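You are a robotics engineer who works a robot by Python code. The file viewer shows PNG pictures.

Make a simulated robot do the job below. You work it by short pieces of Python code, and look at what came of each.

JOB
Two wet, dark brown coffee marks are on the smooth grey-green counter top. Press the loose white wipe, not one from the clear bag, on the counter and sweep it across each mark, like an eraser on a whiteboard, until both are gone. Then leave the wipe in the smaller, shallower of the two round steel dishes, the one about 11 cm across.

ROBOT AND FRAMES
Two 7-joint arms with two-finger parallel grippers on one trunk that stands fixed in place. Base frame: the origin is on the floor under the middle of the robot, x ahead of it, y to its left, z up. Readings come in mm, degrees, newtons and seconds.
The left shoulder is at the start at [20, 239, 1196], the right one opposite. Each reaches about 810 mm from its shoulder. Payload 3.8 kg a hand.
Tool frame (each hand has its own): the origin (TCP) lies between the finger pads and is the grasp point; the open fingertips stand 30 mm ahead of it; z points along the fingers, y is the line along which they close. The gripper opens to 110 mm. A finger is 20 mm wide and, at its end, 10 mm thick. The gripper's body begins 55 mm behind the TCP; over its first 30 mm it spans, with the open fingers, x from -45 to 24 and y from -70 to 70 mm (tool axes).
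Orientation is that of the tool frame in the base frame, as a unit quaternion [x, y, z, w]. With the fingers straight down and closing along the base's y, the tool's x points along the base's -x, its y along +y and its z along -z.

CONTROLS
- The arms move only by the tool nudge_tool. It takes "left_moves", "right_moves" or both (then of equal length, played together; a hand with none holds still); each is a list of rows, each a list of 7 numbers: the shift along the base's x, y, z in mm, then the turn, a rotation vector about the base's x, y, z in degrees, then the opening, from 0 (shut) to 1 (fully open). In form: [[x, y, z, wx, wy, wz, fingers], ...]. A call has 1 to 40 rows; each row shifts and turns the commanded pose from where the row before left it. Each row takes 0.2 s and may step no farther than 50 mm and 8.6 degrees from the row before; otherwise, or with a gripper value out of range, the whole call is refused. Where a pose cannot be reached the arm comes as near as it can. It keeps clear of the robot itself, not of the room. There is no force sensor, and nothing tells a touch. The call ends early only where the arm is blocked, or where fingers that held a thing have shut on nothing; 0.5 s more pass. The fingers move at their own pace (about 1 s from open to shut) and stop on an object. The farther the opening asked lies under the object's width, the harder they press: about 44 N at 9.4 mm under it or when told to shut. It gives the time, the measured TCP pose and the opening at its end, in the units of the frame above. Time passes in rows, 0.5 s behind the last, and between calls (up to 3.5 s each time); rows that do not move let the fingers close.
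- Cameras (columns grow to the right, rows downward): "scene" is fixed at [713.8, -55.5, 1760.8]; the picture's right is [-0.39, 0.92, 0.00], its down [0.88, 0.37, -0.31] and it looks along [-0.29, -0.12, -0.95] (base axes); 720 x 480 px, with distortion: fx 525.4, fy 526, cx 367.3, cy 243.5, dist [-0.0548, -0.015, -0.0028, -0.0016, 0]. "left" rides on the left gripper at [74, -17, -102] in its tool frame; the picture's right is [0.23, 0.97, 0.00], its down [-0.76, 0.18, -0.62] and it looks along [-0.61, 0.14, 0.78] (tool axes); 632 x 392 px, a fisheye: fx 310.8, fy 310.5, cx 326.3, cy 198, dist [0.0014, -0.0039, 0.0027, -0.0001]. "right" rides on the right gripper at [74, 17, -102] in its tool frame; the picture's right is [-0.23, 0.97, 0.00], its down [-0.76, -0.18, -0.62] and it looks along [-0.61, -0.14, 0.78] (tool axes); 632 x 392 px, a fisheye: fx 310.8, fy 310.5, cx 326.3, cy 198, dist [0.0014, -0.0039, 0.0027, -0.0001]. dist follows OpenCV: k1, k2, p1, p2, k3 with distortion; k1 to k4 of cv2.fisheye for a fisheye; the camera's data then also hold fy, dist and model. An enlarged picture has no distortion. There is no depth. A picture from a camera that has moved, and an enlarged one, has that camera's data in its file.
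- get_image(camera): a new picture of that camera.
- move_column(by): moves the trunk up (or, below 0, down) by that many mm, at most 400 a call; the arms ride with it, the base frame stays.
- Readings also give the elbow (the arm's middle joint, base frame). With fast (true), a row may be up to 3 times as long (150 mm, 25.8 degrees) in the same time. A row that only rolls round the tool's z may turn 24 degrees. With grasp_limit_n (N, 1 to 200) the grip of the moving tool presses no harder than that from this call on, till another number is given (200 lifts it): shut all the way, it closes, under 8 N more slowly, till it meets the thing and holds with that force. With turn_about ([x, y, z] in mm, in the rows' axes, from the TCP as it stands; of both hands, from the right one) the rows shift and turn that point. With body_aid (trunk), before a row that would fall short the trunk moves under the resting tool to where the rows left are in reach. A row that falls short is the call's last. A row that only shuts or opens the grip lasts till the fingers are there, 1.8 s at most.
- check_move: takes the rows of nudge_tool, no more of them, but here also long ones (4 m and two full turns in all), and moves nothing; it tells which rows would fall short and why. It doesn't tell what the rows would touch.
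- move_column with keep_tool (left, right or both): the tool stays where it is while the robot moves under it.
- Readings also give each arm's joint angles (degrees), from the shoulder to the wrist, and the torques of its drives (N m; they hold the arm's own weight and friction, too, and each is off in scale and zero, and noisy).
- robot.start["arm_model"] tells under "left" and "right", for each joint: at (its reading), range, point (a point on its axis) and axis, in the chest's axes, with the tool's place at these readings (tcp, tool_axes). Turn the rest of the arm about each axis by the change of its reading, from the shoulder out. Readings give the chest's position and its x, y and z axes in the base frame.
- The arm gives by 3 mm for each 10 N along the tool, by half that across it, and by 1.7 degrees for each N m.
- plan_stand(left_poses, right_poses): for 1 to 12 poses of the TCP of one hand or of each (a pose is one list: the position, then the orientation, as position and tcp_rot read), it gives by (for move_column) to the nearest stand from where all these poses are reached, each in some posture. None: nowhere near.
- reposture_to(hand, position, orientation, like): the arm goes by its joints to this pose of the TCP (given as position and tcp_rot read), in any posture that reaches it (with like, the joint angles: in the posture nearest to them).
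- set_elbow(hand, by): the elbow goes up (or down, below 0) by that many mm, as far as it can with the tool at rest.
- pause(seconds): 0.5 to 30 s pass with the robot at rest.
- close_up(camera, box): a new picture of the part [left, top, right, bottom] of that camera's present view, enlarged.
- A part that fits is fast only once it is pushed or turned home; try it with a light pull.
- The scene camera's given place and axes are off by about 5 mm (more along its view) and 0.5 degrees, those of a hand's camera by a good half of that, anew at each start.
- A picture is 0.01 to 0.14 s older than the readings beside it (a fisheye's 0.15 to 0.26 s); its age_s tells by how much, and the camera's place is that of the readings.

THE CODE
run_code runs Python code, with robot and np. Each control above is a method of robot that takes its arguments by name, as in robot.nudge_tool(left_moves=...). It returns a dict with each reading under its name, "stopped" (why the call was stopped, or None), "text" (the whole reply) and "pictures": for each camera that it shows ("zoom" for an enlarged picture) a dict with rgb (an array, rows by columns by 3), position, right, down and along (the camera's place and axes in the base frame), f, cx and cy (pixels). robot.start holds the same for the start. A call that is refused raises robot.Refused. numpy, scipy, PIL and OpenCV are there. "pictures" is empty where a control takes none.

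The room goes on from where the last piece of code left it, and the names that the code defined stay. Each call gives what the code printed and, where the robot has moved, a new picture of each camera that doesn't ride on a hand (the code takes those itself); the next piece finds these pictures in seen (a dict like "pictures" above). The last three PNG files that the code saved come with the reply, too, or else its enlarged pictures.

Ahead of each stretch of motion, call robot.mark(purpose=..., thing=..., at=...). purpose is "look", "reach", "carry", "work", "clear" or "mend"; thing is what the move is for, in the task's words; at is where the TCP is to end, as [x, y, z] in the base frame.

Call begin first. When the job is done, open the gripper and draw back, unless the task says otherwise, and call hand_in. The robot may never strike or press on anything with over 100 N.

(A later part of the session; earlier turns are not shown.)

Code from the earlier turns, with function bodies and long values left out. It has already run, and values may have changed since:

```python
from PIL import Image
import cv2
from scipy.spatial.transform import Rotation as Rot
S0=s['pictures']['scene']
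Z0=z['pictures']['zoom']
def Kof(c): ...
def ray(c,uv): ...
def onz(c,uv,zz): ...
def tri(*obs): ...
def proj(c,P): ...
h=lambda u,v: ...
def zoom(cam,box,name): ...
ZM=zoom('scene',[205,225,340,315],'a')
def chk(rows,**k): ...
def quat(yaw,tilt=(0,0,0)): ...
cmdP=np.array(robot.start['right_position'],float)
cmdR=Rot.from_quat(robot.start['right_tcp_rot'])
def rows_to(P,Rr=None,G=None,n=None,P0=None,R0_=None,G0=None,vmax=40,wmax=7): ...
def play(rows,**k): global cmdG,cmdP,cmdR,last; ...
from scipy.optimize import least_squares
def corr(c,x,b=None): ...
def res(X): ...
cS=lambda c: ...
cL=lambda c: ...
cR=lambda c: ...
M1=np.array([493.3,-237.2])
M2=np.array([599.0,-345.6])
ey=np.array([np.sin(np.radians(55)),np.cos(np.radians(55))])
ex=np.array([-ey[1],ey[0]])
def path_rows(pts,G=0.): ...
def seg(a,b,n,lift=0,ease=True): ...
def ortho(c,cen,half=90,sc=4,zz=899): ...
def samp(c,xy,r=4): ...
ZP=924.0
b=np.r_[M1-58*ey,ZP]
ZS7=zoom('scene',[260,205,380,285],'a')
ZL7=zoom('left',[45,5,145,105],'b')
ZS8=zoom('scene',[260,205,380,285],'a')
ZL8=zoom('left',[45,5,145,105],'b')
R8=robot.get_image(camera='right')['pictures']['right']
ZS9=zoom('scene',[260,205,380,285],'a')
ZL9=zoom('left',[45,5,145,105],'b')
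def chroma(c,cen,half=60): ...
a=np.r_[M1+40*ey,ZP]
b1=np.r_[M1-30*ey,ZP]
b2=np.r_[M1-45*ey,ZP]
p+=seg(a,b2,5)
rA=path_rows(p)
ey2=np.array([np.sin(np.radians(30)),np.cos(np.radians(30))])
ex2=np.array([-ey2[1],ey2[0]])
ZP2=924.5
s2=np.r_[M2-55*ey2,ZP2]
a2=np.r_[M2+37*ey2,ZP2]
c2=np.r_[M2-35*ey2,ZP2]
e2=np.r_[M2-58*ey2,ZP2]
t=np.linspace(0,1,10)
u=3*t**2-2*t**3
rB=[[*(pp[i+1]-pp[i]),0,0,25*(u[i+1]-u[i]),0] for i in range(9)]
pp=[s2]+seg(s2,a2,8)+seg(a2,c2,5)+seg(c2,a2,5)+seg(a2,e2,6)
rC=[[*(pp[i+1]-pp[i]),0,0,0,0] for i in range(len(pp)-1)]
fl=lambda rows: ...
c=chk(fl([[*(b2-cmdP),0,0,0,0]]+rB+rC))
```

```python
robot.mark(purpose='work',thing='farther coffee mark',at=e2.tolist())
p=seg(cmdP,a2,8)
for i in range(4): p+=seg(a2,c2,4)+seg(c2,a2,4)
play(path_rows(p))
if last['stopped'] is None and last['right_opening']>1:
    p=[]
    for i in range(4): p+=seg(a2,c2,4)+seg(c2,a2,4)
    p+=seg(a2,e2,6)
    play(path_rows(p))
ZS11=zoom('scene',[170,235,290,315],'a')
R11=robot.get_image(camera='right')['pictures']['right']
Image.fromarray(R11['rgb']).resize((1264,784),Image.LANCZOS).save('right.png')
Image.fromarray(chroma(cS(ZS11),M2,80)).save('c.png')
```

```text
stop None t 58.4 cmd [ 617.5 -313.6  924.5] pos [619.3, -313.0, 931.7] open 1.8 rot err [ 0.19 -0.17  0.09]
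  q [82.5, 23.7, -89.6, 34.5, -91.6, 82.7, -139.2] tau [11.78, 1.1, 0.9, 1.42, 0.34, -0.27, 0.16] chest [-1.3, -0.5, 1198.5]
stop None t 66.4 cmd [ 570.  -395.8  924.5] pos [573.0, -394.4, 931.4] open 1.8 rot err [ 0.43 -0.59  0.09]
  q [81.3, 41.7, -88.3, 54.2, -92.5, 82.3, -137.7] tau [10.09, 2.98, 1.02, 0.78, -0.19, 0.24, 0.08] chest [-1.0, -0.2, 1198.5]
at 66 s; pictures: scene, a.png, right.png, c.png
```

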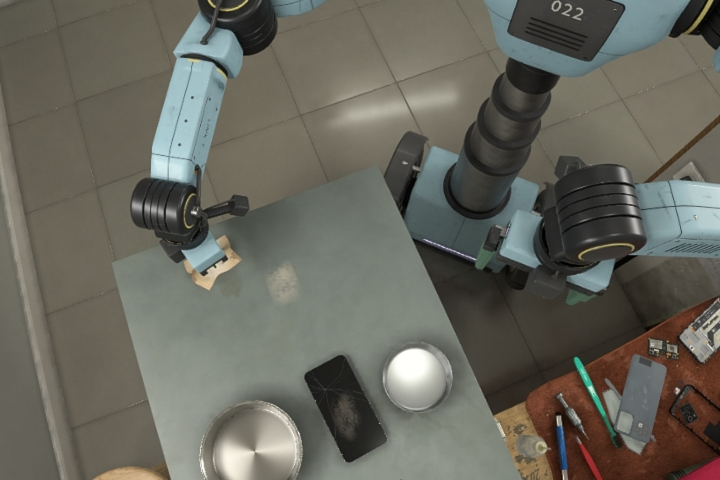

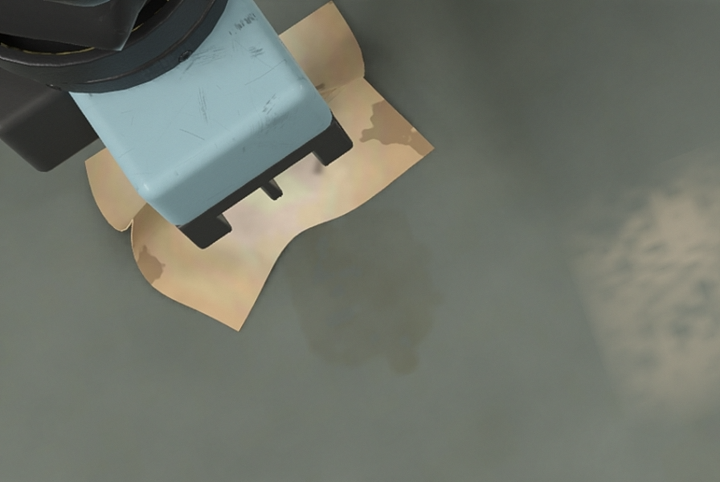

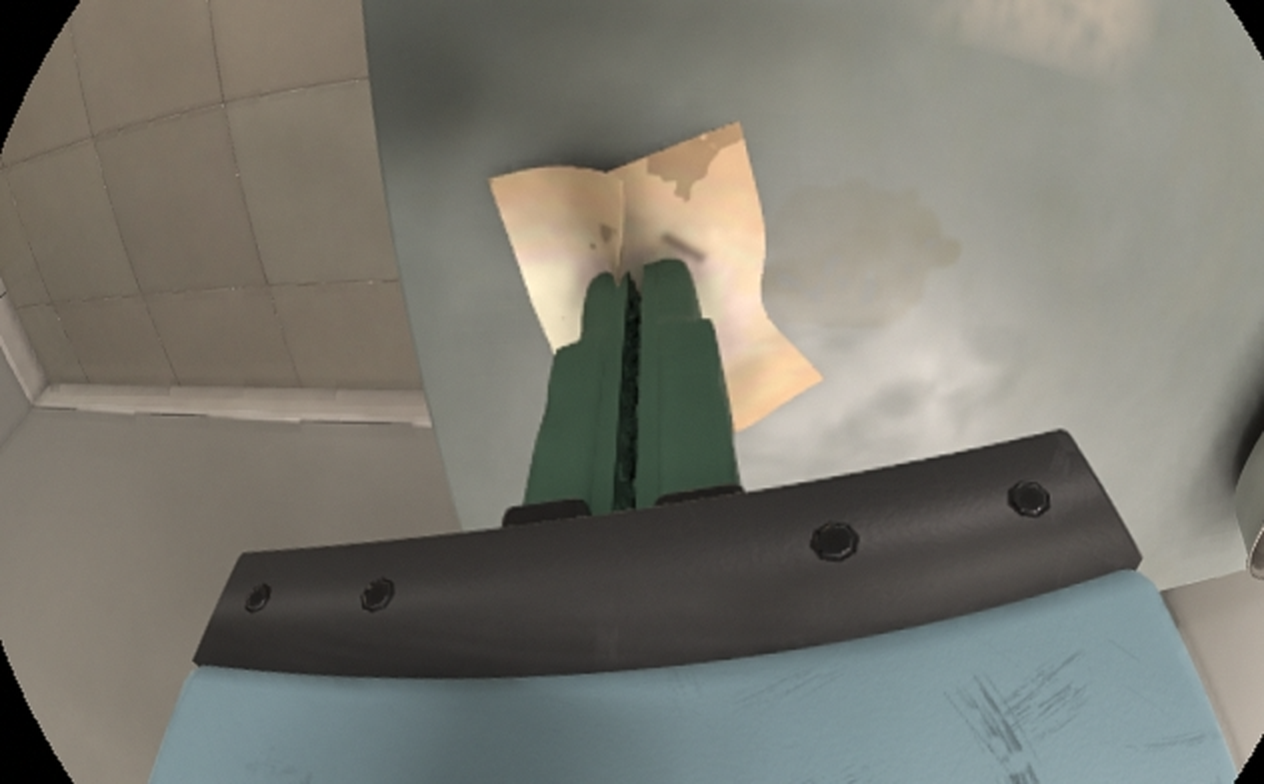

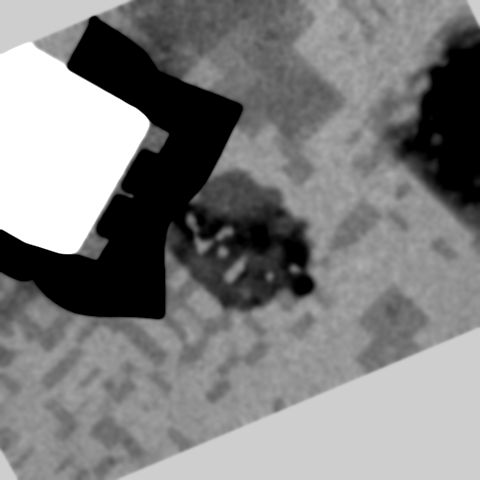

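```python
a2=np.r_[M2+43*ey2+2*ex2,ZP2];c2=np.r_[M2-30*ey2+2*ex2,ZP2];e2=np.r_[M2-60*ey2,ZP2]
robot.mark(purpose='work',thing='farther coffee mark',at=e2.tolist())
p=seg(cmdP,a2,6)
for i in range(4): p+=seg(a2,c2,4)+seg(c2,a2,4)
play(path_rows(p))
if last['stopped'] is None and last['right_opening']>1:
    p=[]
    for i in range(4): p+=seg(a2,c2,4)+seg(c2,a2,4)
    p+=seg(a2,e2,6)
    play(path_rows(p))
ZS12=zoom('scene',[170,235,290,315],'a')
R12=robot.get_image(camera='right')['pictures']['right']
Image.fromarray(R12['rgb']).resize((1264,784),Image.LANCZOS).save('right.png')
Image.fromarray(np.hstack([chroma(cS(c),M2,80) for c in (ZM,ZS11,ZS12)])).save('c.png')
```

```text
stop None t 74.3 cmd [ 618.8 -307.4  924.5] pos [620.5, -309.6, 931.1] open 1.8 rot err [ 0.19 -0.17 -0.02]
  q [83.3, 23.4, -91.2, 34.9, -90.3, 82.6, -138.5] tau [12.0, 0.8, 0.84, 1.29, 0.31, -0.24, 0.18] chest [-0.8, 0.4, 1195.1]
stop None t 82.2 cmd [ 569.  -397.6  924.5] pos [573.7, -396.3, 931.5] open 1.8 rot err [ 0.46 -0.48  0.09]
  q [82.2, 41.8, -89.6, 54.0, -91.5, 82.2, -137.9] tau [9.84, 2.77, 0.79, 0.68, -0.28, 0.25, 0.13] chest [-0.6, 0.6, 1195.1]
at 82 s; pictures: scene, a.png, right.png, c.png
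```

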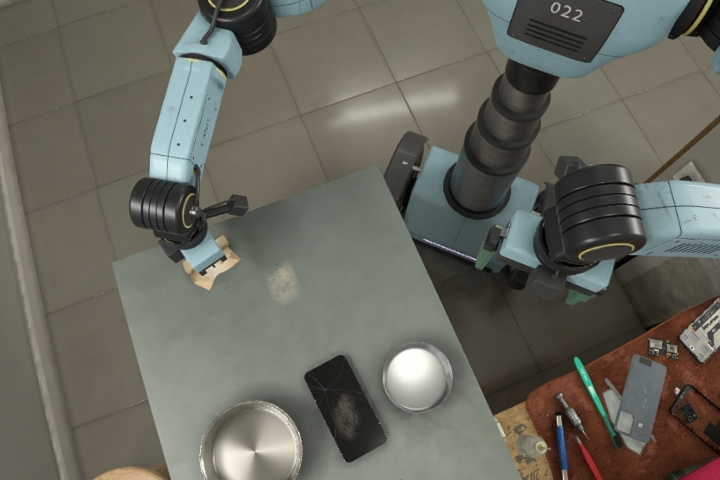

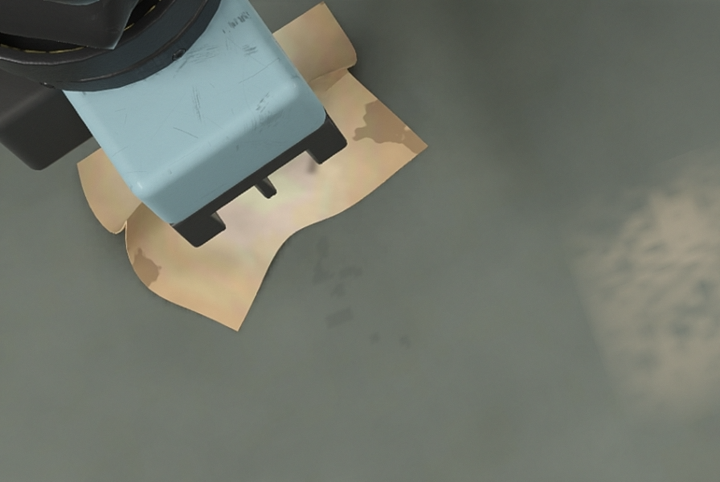

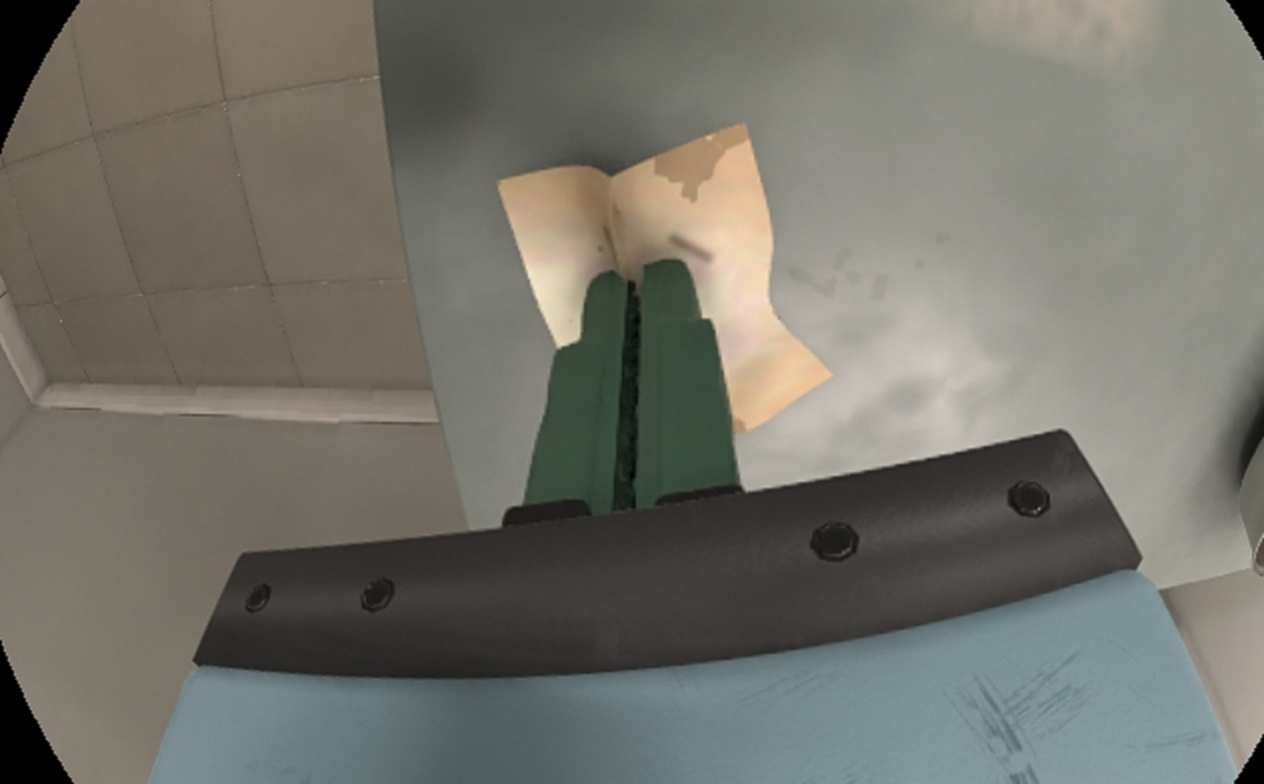

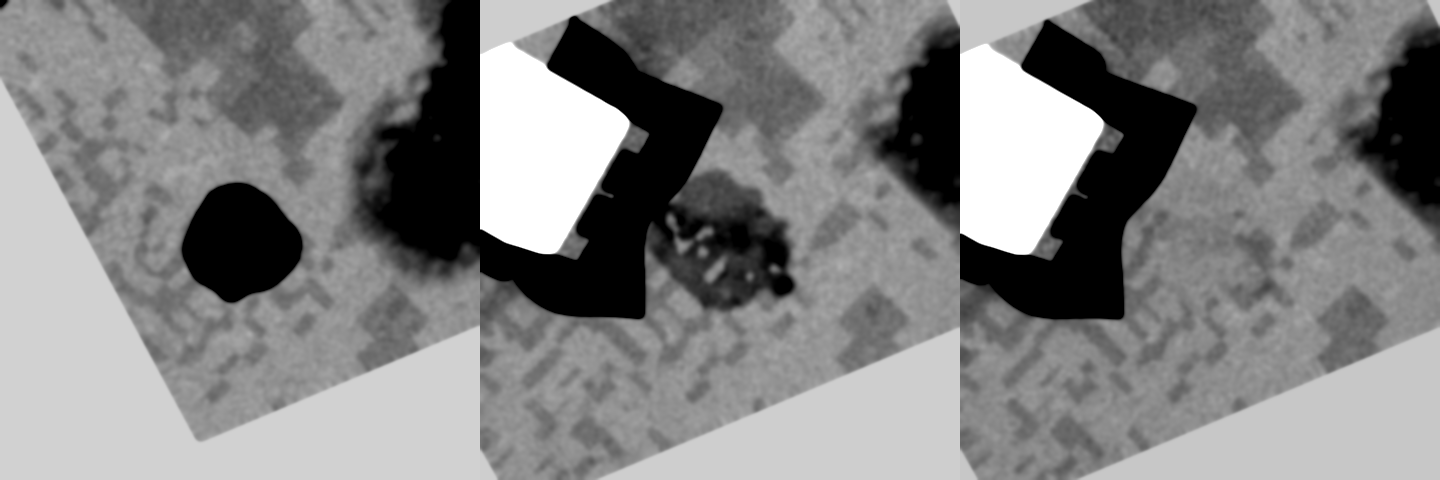

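```python
robot.mark(purpose='work',thing='farther coffee mark',at=e2.tolist())
a2=np.r_[M2+43*ey2,ZP2];c2=np.r_[M2-32*ey2-2*ex2,ZP2]
p=seg(cmdP,a2,6)
for i in range(3): p+=seg(a2,c2,4)+seg(c2,a2,4)
play(path_rows(p))
if last['stopped'] is None and last['right_opening']>1:
    p=[]
    for i in range(2): p+=seg(a2,c2,4)+seg(c2,a2,4)
    p+=seg(a2,e2,6)
    play(path_rows(p))
ZS13=zoom('scene',[170,235,290,315],'a')
ZR13=zoom('right',[330,40,530,210],'b')
Image.fromarray(np.hstack([chroma(cS(c),M2,80) for c in (ZM,ZS12,ZS13)])).save('c.png')
```

```text
stop None t 88.7 cmd [ 620.5 -308.4  924.5] pos [623.3, -308.2, 930.7] open 1.8 rot err [ 0.08 -0.14  0.09]
  q [83.5, 22.3, -91.5, 32.7, -89.8, 82.6, -139.6] tau [12.83, 1.18, 0.96, 1.24, 0.27, -0.19, 0.18] chest [-1.3, 0.1, 1194.1]
stop None t 93.6 cmd [ 569.  -397.6  924.5] pos [571.0, -396.1, 931.5] open 1.9 rot err [ 0.49 -0.37  0.2 ]
  q [82.8, 42.1, -90.7, 54.6, -90.8, 81.9, -137.6] tau [10.12, 3.1, 0.96, 0.83, -0.21, 0.16, 0.17] chest [-1.1, 0.5, 1194.1]
at 94 s; pictures: scene, a.png, b.png, c.png
```

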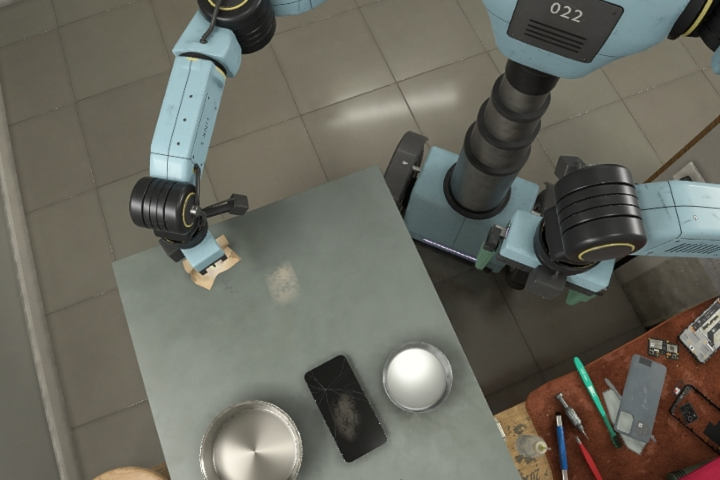

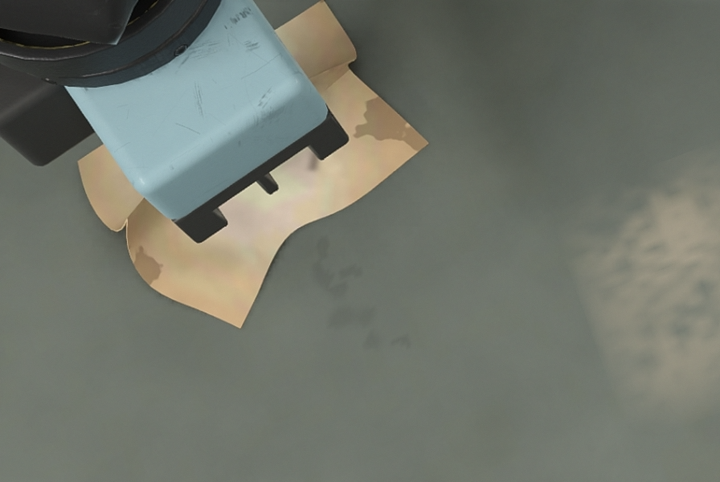

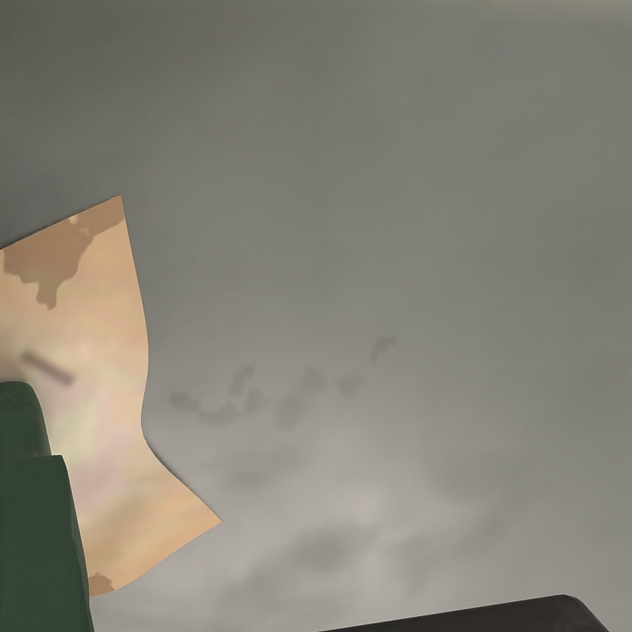

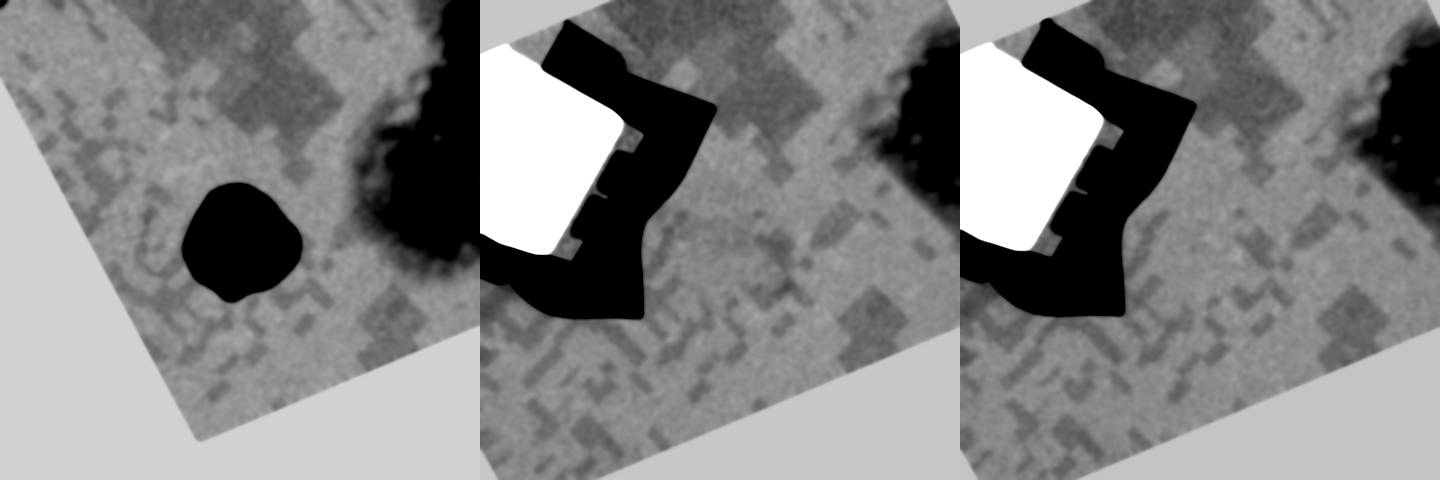

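```python
for uv in [(322,245),(335,285),(345,317),(372,340),(402,341)]:
    q=onz(cS(ZS13),uv,899)[:2]-M2;print((q@ex2).round(1),(q@ey2).round(1))
ZP3=929.0
a3=np.r_[M2+48*ey2+10*ex2,ZP3];e3=np.r_[M2-62*ey2+10*ex2,ZP3]
robot.mark(purpose='work',thing='farther coffee mark',at=e3.tolist())
p0=np.r_[M2-52*ey2+8*ex2,ZP3]
play(path_rows(seg(cmdP,p0,2,ease=False)+seg(p0,a3,10)+seg(a3,e3,11)))
ZS14=zoom('scene',[170,235,290,315],'a')
ZR14=zoom('right',[330,50,530,220],'b')
```

```text
-2.8 -17.3
-6.2 -5.1
-8.9 4.5
-6.4 14.7
0.1 20.1
stop None t 98.5 cmd [ 559.3 -394.3  929. ] pos [561.9, -391.8, 931.0] open 1.9 rot err [ 0.27 -0.31  0.09]
  q [82.5, 44.3, -90.2, 59.6, -91.7, 82.2, -134.8] tau [13.17, 2.5, 2.38, 0.56, 0.03, 0.17, 0.07] chest [0.0, -0.0, 1193.6]
at 99 s; pictures: scene, a.png, b.png
```

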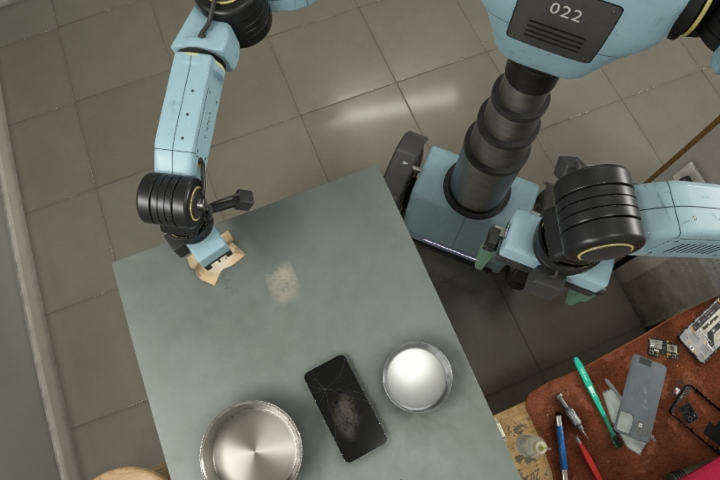

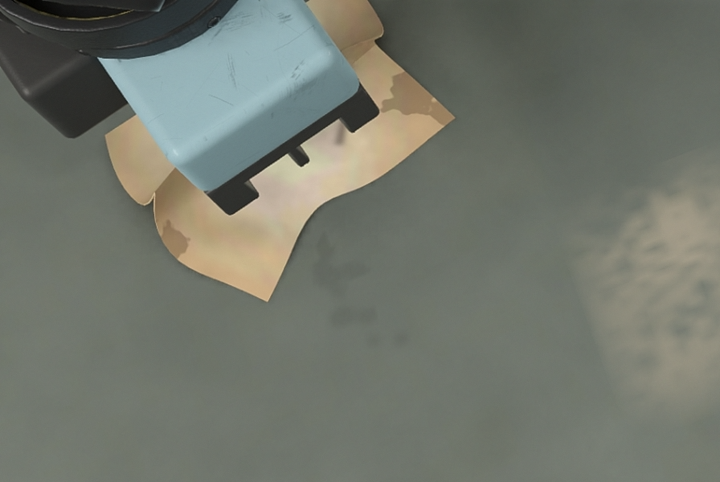

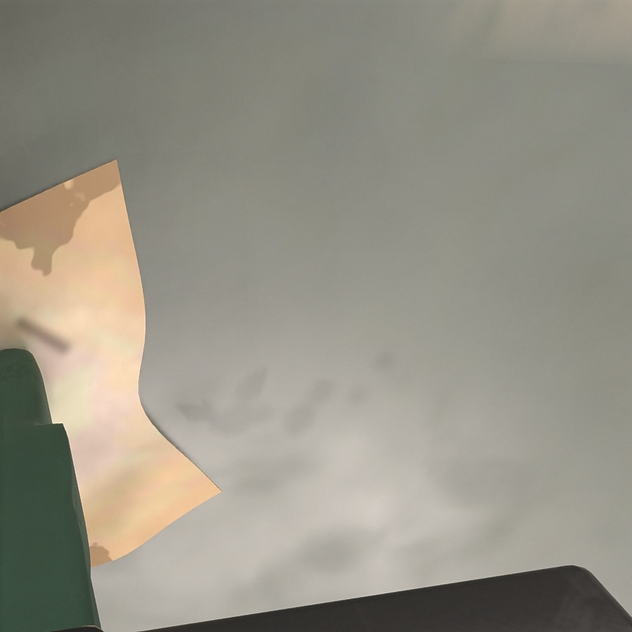

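```python
r=robot.pause(seconds=20);print(r['time'],r['right_position'],r['right_joint torques'])
ZS15=zoom('scene',[170,235,290,315],'a')
ZR15=zoom('right',[330,50,530,220],'b')
def lum(c,cen,half=50):
    im=cv2.GaussianBlur(ortho(c,cen,half,3).astype(float),(0,0),1).mean(-1)
    r=im/np.median(im[im>20]);return np.clip(128+(r-1)*900,0,255).astype(np.uint8)
cs=(ZS11,ZS13,ZS14,ZS15)
Image.fromarray(np.vstack([np.hstack([chroma(cS(c),M2,50) for c in cs]),np.hstack([lum(cS(c),M2,50) for c in cs])])).save('c.png')
```

```text
118.5 [561.9, -391.9, 931.0] [13.3, 2.35, 2.35, 0.8, -0.02, 0.11, 0.11]
at 119 s; pictures: scene, a.png, b.png, c.png
```

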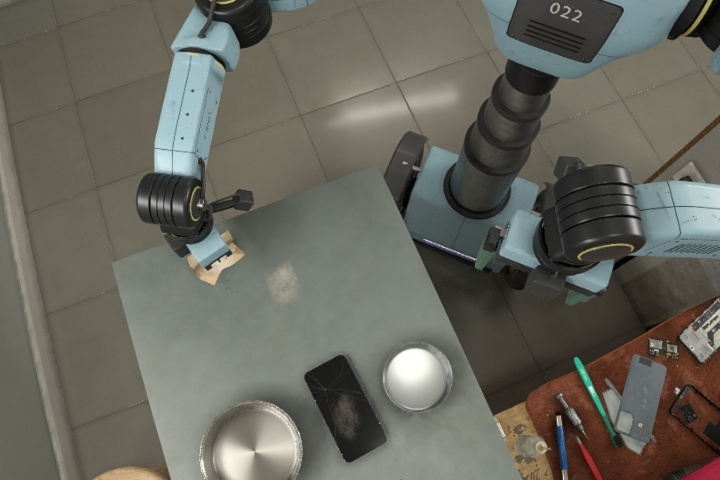

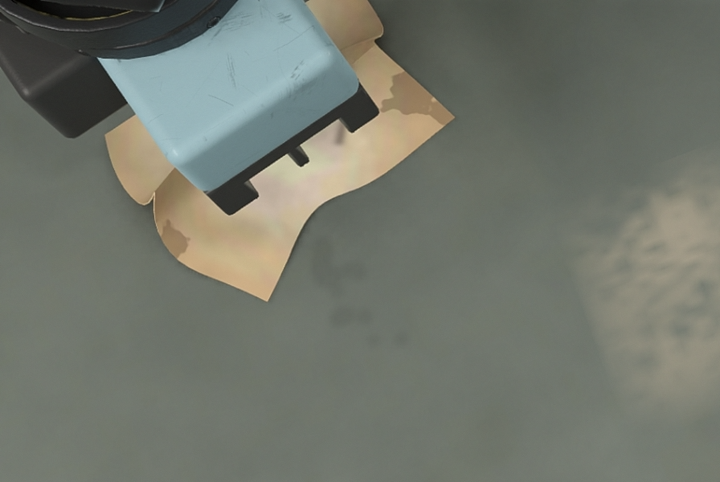

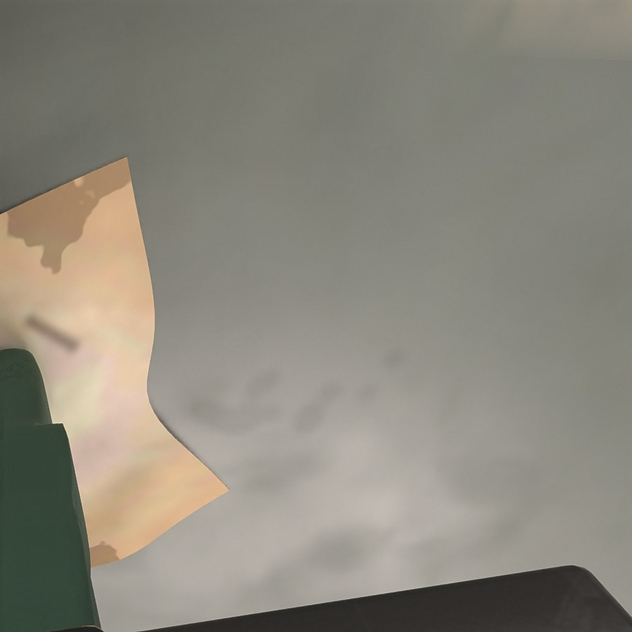

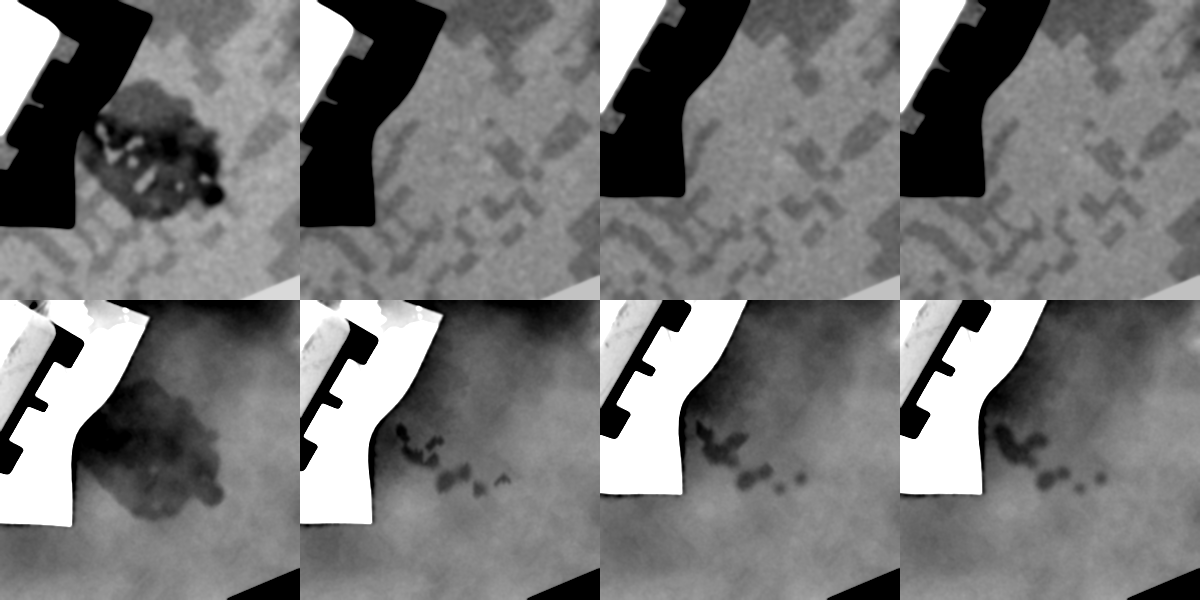

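```python
Pc=np.r_[M2-5*ex2,899]
Rr=robot.get_image(camera='right')['pictures']['right'];Ll=robot.get_image(camera='left')['pictures']['left']
def st(q,name):
    im=q['rgb'].astype(float);m=np.median(im.reshape(-1,3),0)
    Image.fromarray(np.clip((im-m)*4+128,0,255).astype(np.uint8)).save(name+'.png')
u,v=proj(Rr,Pc);q=zoom('right',[int(u-55),int(v-55),int(u+55),int(v+55)],'a');st(q,'a')
u,v=proj(Ll,Pc);q=zoom('left',[int(u-25),int(v-25),int(u+25),int(v+25)],'b');st(q,'b')
u,v=proj(cS(S0),Pc);q=zoom('scene',[int(u-36),int(v-24),int(u+36),int(v+24)],'c');st(q,'c')
```

```text
at 119 s; pictures: a.png, b.png, c.png
```

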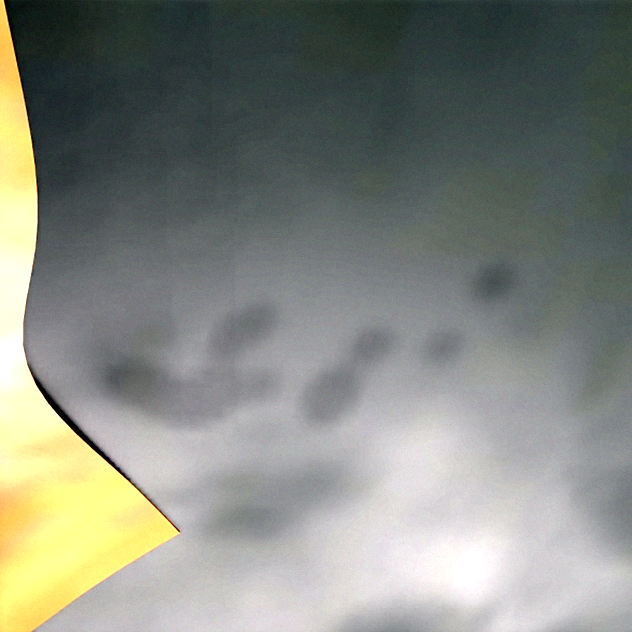

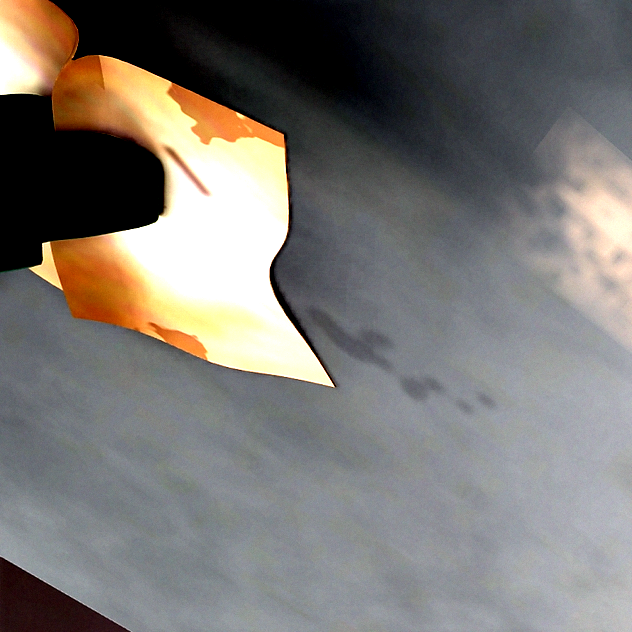

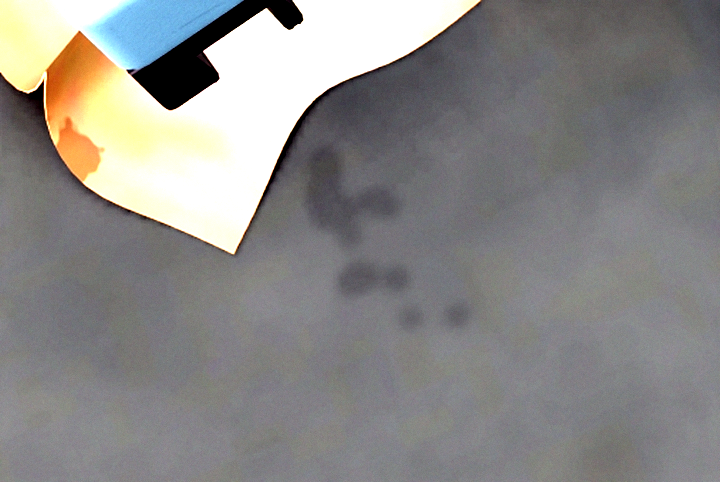

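```python
ZP4=927.0
Rt=quat(-30,tuple(-5*np.r_[ey2,0]));print(Rt.apply([0,0,1]))
p0=np.r_[M2-48*ey2-17*ex2,ZP4];a4=np.r_[M2+40*ey2-17*ex2,ZP4];e4=np.r_[M2-62*ey2-17*ex2,ZP4]
r1=rows_to(p0,Rt,0,n=4)
pp=[p0]+seg(p0,a4,10)+seg(a4,e4,11)
r2=[[*(pp[i+1]-pp[i]),0,0,0,0] for i in range(len(pp)-1)]
c=chk(fl(r1+r2))
if 'fall short' not in c['text']:
    robot.mark(purpose='work',thing='farther coffee mark',at=e4.tolist())
    play(r1+r2)
    ZS16=zoom('scene',[170,235,290,315],'a')
    R16=robot.get_image(camera='right')['pictures']['right']
    Image.fromarray(R16['rgb']).resize((1264,784),Image.LANCZOS).save('right.png')
    cs=(ZS14,ZS15,ZS16)
    Image.fromarray(np.vstack([np.hstack([chroma(cS(c),M2,70) for c in cs]),np.hstack([lum(cS(c),M2,70) for c in cs])])).save('c.png')
```

```text
[ 0.07547909 -0.04357787 -0.9961947 ]
every row is in reach
stop None t 123.9 cmd [ 582.7 -407.8  927. ] pos [585.1, -405.7, 931.4] open 1.7 rot err [ 0.3  -0.3   0.33]
  q [82.5, 42.5, -90.0, 55.1, -94.8, 78.6, -137.0] tau [11.94, 2.91, 1.55, 0.92, -0.14, 0.16, 0.18] chest [-0.2, 0.3, 1193.6]
at 124 s; pictures: scene, a.png, right.png, c.png
```

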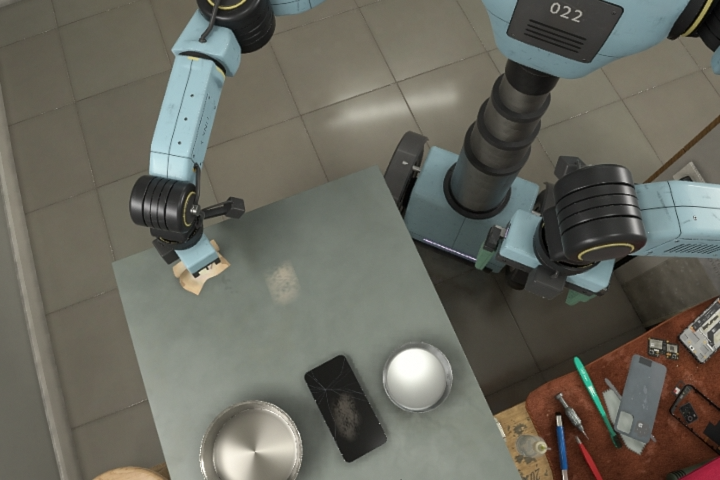

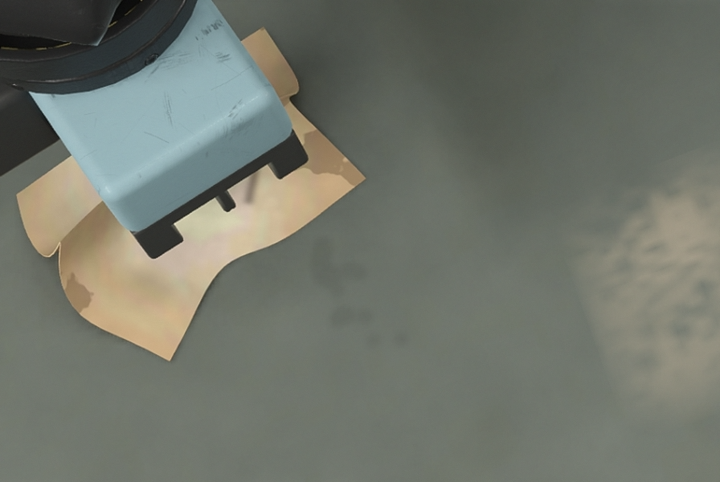

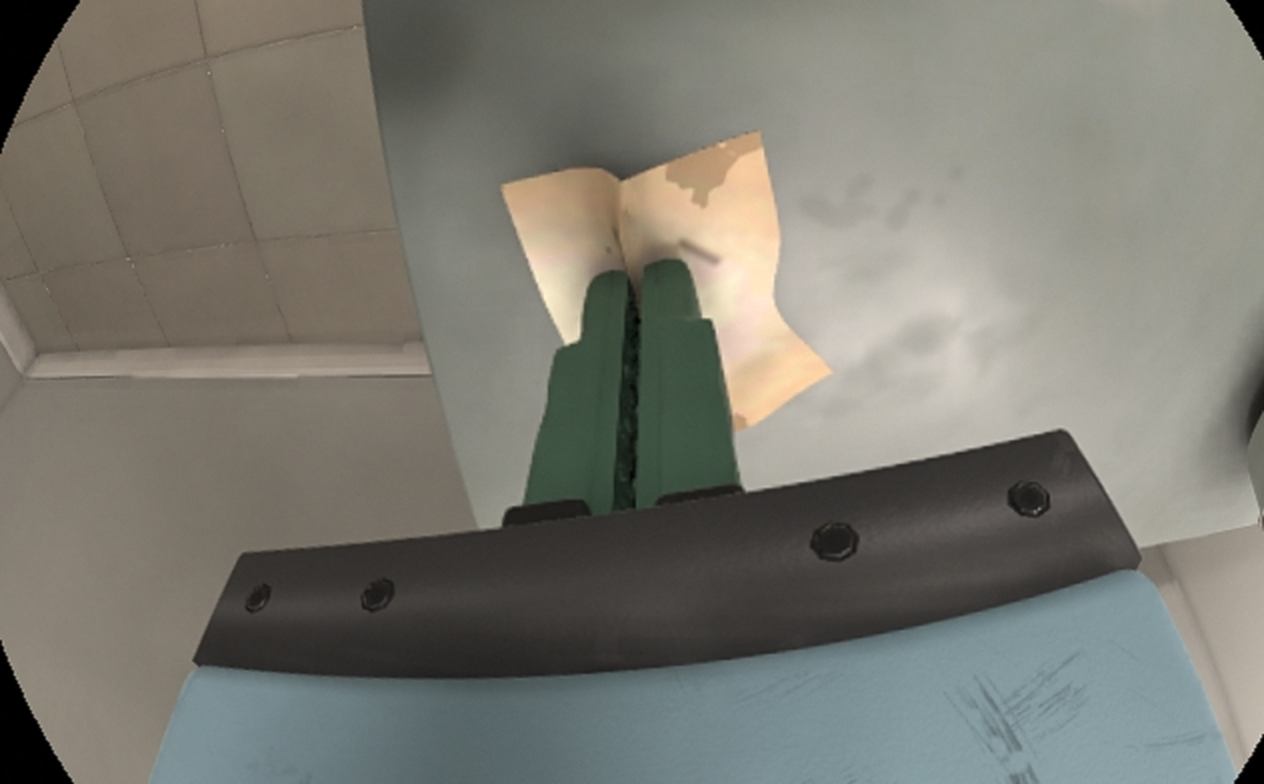

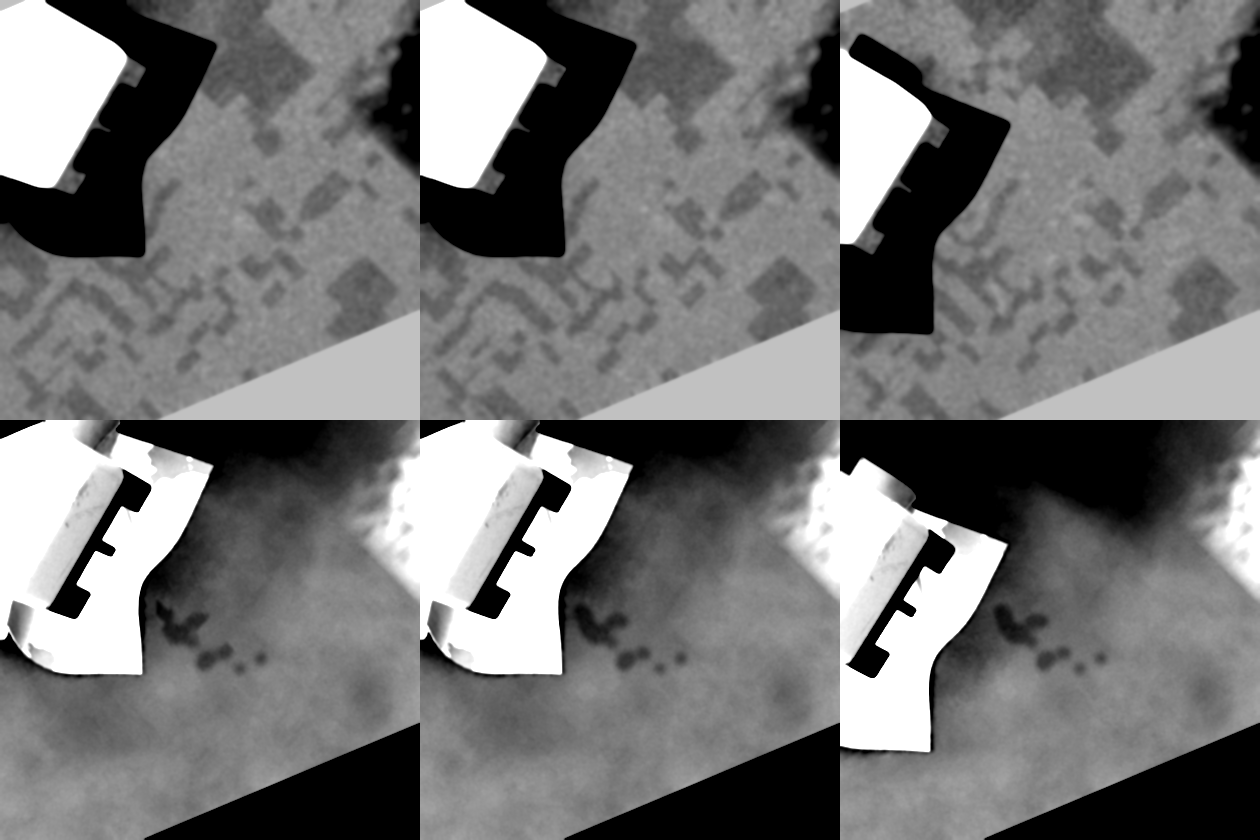

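```python
ZDs=zoom('scene',[350,330,488,422],'a')
ZDl=zoom('left',[190,100,310,220],'b')
```

```text
at 124 s; pictures: a.png, b.png
```

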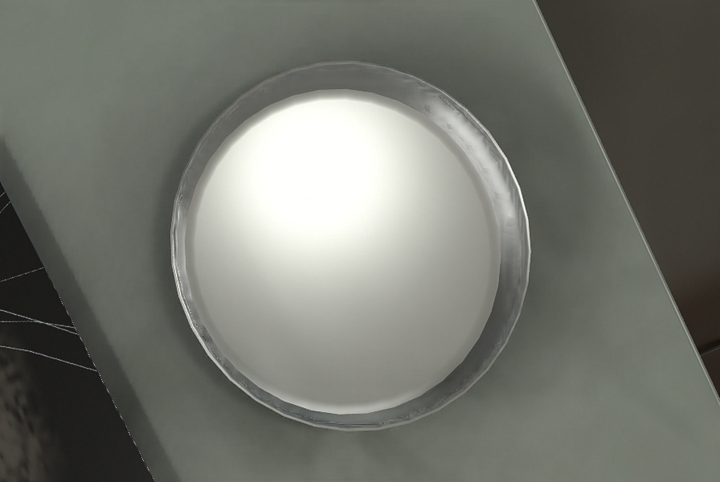

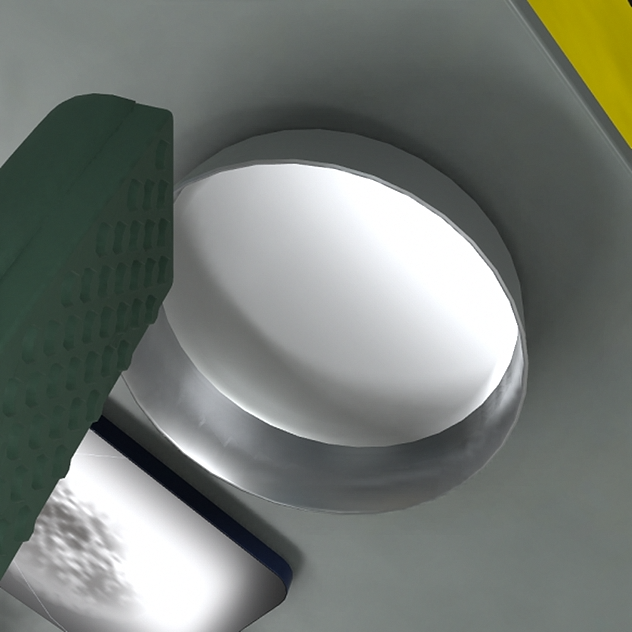

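```python
def fitc(obs,x0):
    def f(x): return [np.linalg.norm(onz(c,uv,x[2])[:2]-x[:2])-x[3] for c,uv in obs]
    s_=least_squares(f,x0);return s_.x.round(1),np.round(s_.fun,1)
a_=cS(ZDs);b_=cL(ZDl)
rim=[(a_,uv) for uv in [(171,247),(531,245),(345,61),(355,431),(226,378),(478,122),(222,115),(478,377)]]+[(b_,uv) for uv in [(290,159),(200,171),(420,189),(500,275),(528,370),(490,465),(360,514),(220,480),(140,404)]]
print(fitc(rim,[625,0,925,55]))
flo=[(a_,uv) for uv in [(186,250),(500,250),(340,89),(345,414)]]+[(b_,uv) for uv in [(365,447),(250,418),(180,345),(470,413)]]
print(fitc(flo,[625,0,902,48]))
# wipe extent in the tool frame
for uv in [(502,185),(761,130),(832,372),(778,280),(738,430)]:
    q=onz(cR(R16),h(*uv),902)-np.array(last['right_position']);print((q[:2]@ex2).round(1),(q[:2]@ey2).round(1))
```

```text
(array([ 6.243e+02, -3.000e-01,  9.316e+02,  5.370e+01]), array([ 0.3, -0.1,  0.5, -0.5,  0.4, -0.4,  0.1, -1.3, -0.9, -0.3,  1.5,
       -0.2,  0.1,  1.1,  0.2,  0.5, -0.8]))
(array([ 6.242e+02, -5.000e-01,  9.077e+02,  4.830e+01]), array([ 0.1, -0.3,  0.3, -0. , -0.2,  0.7, -0.8,  0.1]))
36.9 -25.0
36.2 31.6
-35.9 42.9
-2.5 30.7
-52.3 14.1
at 124 s; pictures: none, as the robot has not moved
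```

```python
cor=np.array([onz(cS(ZS16),uv,902)[:2] for uv in [(265,27),(366,179),(170,361),(17,194),(62,290)]])
(cx_,cy_),rad=cv2.minEnclosingCircle(cor.astype(np.float32));print(cx_,cy_,rad)
off_t=Rot.from_quat(last['right_tcp_rot']).inv().apply(np.array([cx_,cy_,901])-np.array(last['right_position']));print(off_t)
rd=np.array([.93,.368]);Rd=quat(-25,tuple(-15*np.array([-rd[1],rd[0],0])));print(Rd.apply([0,0,1]))
Dc=np.array([624.3,-.3])
Pup=np.r_[Dc,956]-Rd.apply(off_t)-[1.3,.7,0];print(Pup)
n=16;t=np.linspace(0,1,n+1);u=3*t**2-2*t**3
uz=np.clip(t/.35,0,1);uz=np.sin(uz*np.pi/2)
uxy=np.clip((t-.04)/.96,0,1);uxy=3*uxy**2-2*uxy**3
pp=[np.r_[cmdP[:2]+(Pup[:2]-cmdP[:2])*uxy[i],cmdP[2]+(Pup[2]-cmdP[2])*uz[i]+14*np.sin(np.pi*t[i])] for i in range(n+1)]
w=(Rd*cmdR.inv()).as_rotvec(degrees=True)
rr=fl([[*(pp[i+1]-pp[i]),*(w*(u[i+1]-u[i])),0] for i in range(n)])
ul=np.clip(t/.6,0,1);ul=3*ul**2-2*ul**3
ll=fl([[*(np.array([-10,75,0])*(ul[i+1]-ul[i])),0,0,0,1] for i in range(n)])
c=chk(rr+[[0,0,-44,0,0,0,0]],left_moves=ll+[[0,0,0,0,0,0,1]])
if 'fall short' not in c['text']:
    robot.mark(purpose='carry',thing='wipe to the smaller steel dish',at=(Pup-[0,0,43]).tolist())
    play(rr,left_moves=ll)
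    ZDs2=zoom('scene',[340,310,505,420],'a')
    R17=robot.get_image(camera='right')['pictures']['right']
    Image.fromarray(R17['rgb']).resize((1264,784),Image.LANCZOS).save('right.png')
    ZDl2=zoom('left',[130,90,280,240],'b')
```

```text
591.9954223632812 -402.0238952636719 50.710506439208984
[-1.44435301  6.39220657 30.69648408]
[ 0.24070082  0.09524505 -0.96591485]
[611.77947205  -9.03590026 984.19121592]
every row is in reach
stop None t 127.4 cmd [611.8  -9.  984.2] pos [614.2, -8.4, 982.3] open 1.6 rot err [-0.02  0.01  0.07]
  q [86.7, 2.3, -89.4, 49.3, -99.5, 74.8, -107.1] tau [17.97, 1.38, 3.2, 1.08, -0.04, -0.18, 0.12] chest [-0.1, -0.1, 1196.1]
at 127 s; pictures: scene, a.png, right.png, b.png
```

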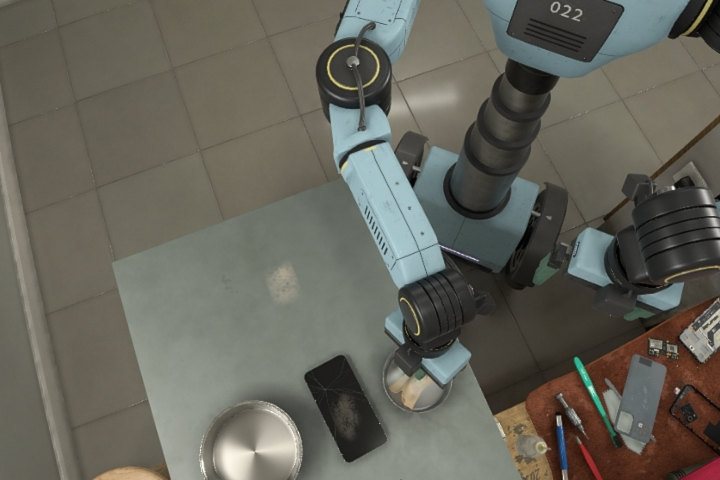

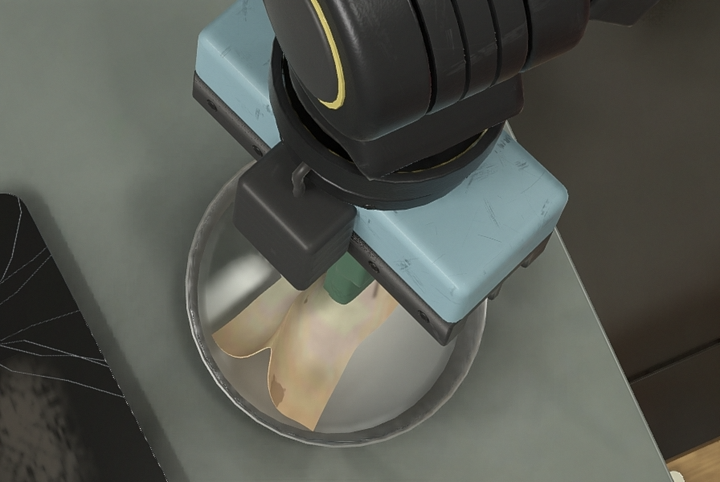

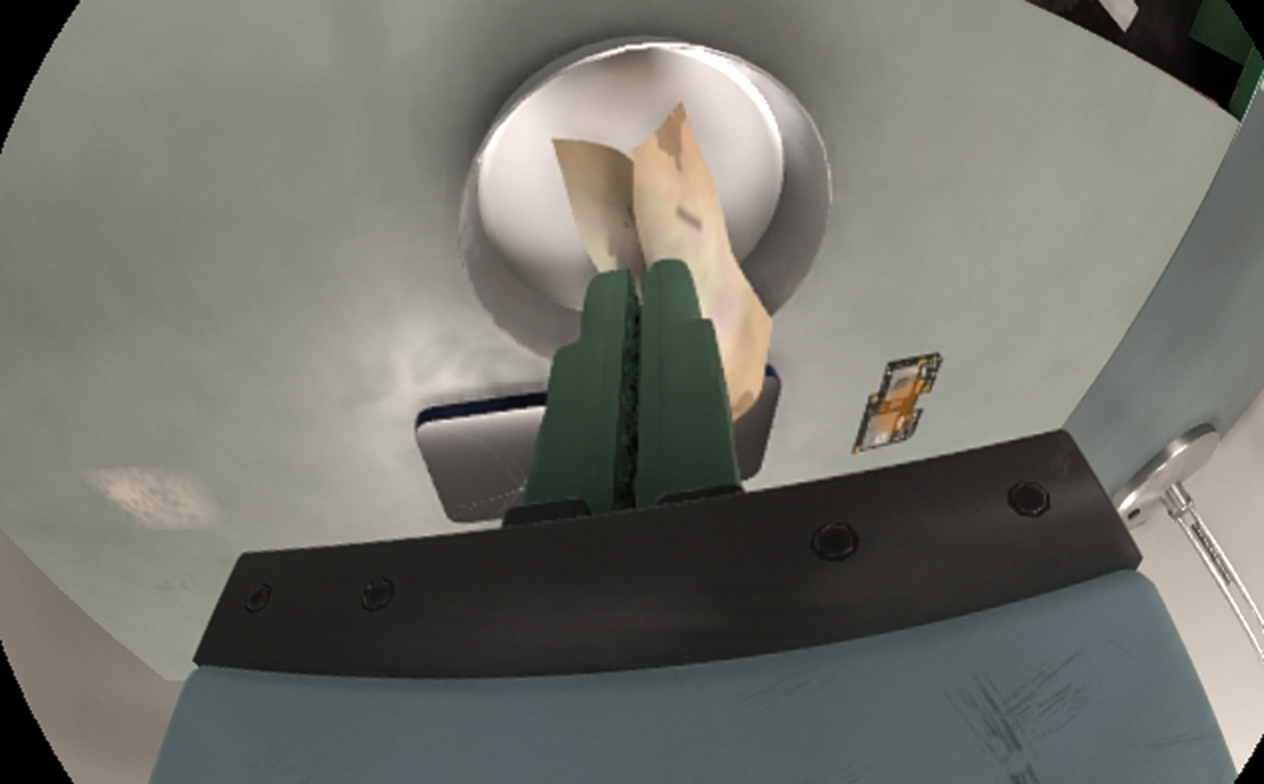

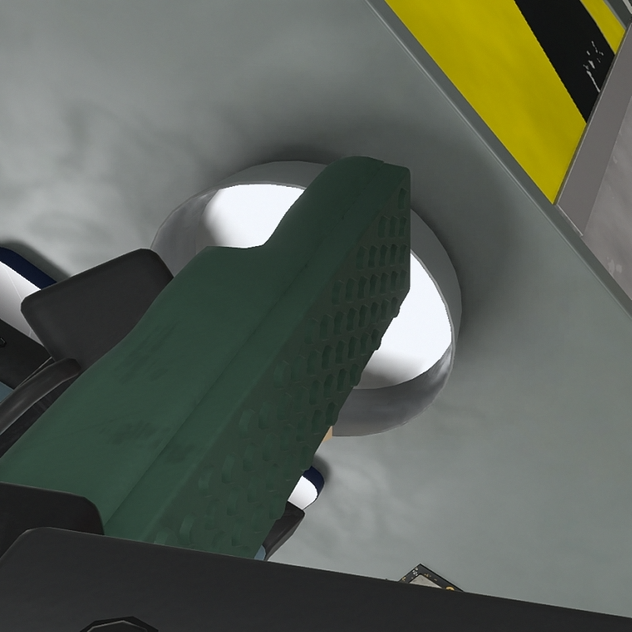

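```python
ZA=zoom('scene',[150,185,390,345],'a')
ZB=zoom('scene',[180,200,480,400],'b')
cen=np.array([545,-315])
Image.fromarray(np.hstack([chroma(cS(c),cen,130) for c in (Z0,ZB)])).save('b.png')
Image.fromarray(np.hstack([lum(cS(c),cen,130) for c in (Z0,ZB)])).save('c.png')
print('C corner',tri((cS(ZDs2),(313,432)),(cR(R17),h(773,319))))
print('B corner',onz(cS(ZDs2),(212,336),945))
print('A,D',onz(cR(R17),h(552,139),935),onz(cR(R17),h(682,102),938))
```

```text
C corner (array([672.6,   9.8, 929.7]), [0.6, 0.6])
B corner [657.0813061  -35.94159328 945.        ]
A,D [577.92313174   1.31285235 935.        ] [590.15043527  29.64654181 938.        ]
at 127 s; pictures: a.png, b.png, c.png
```

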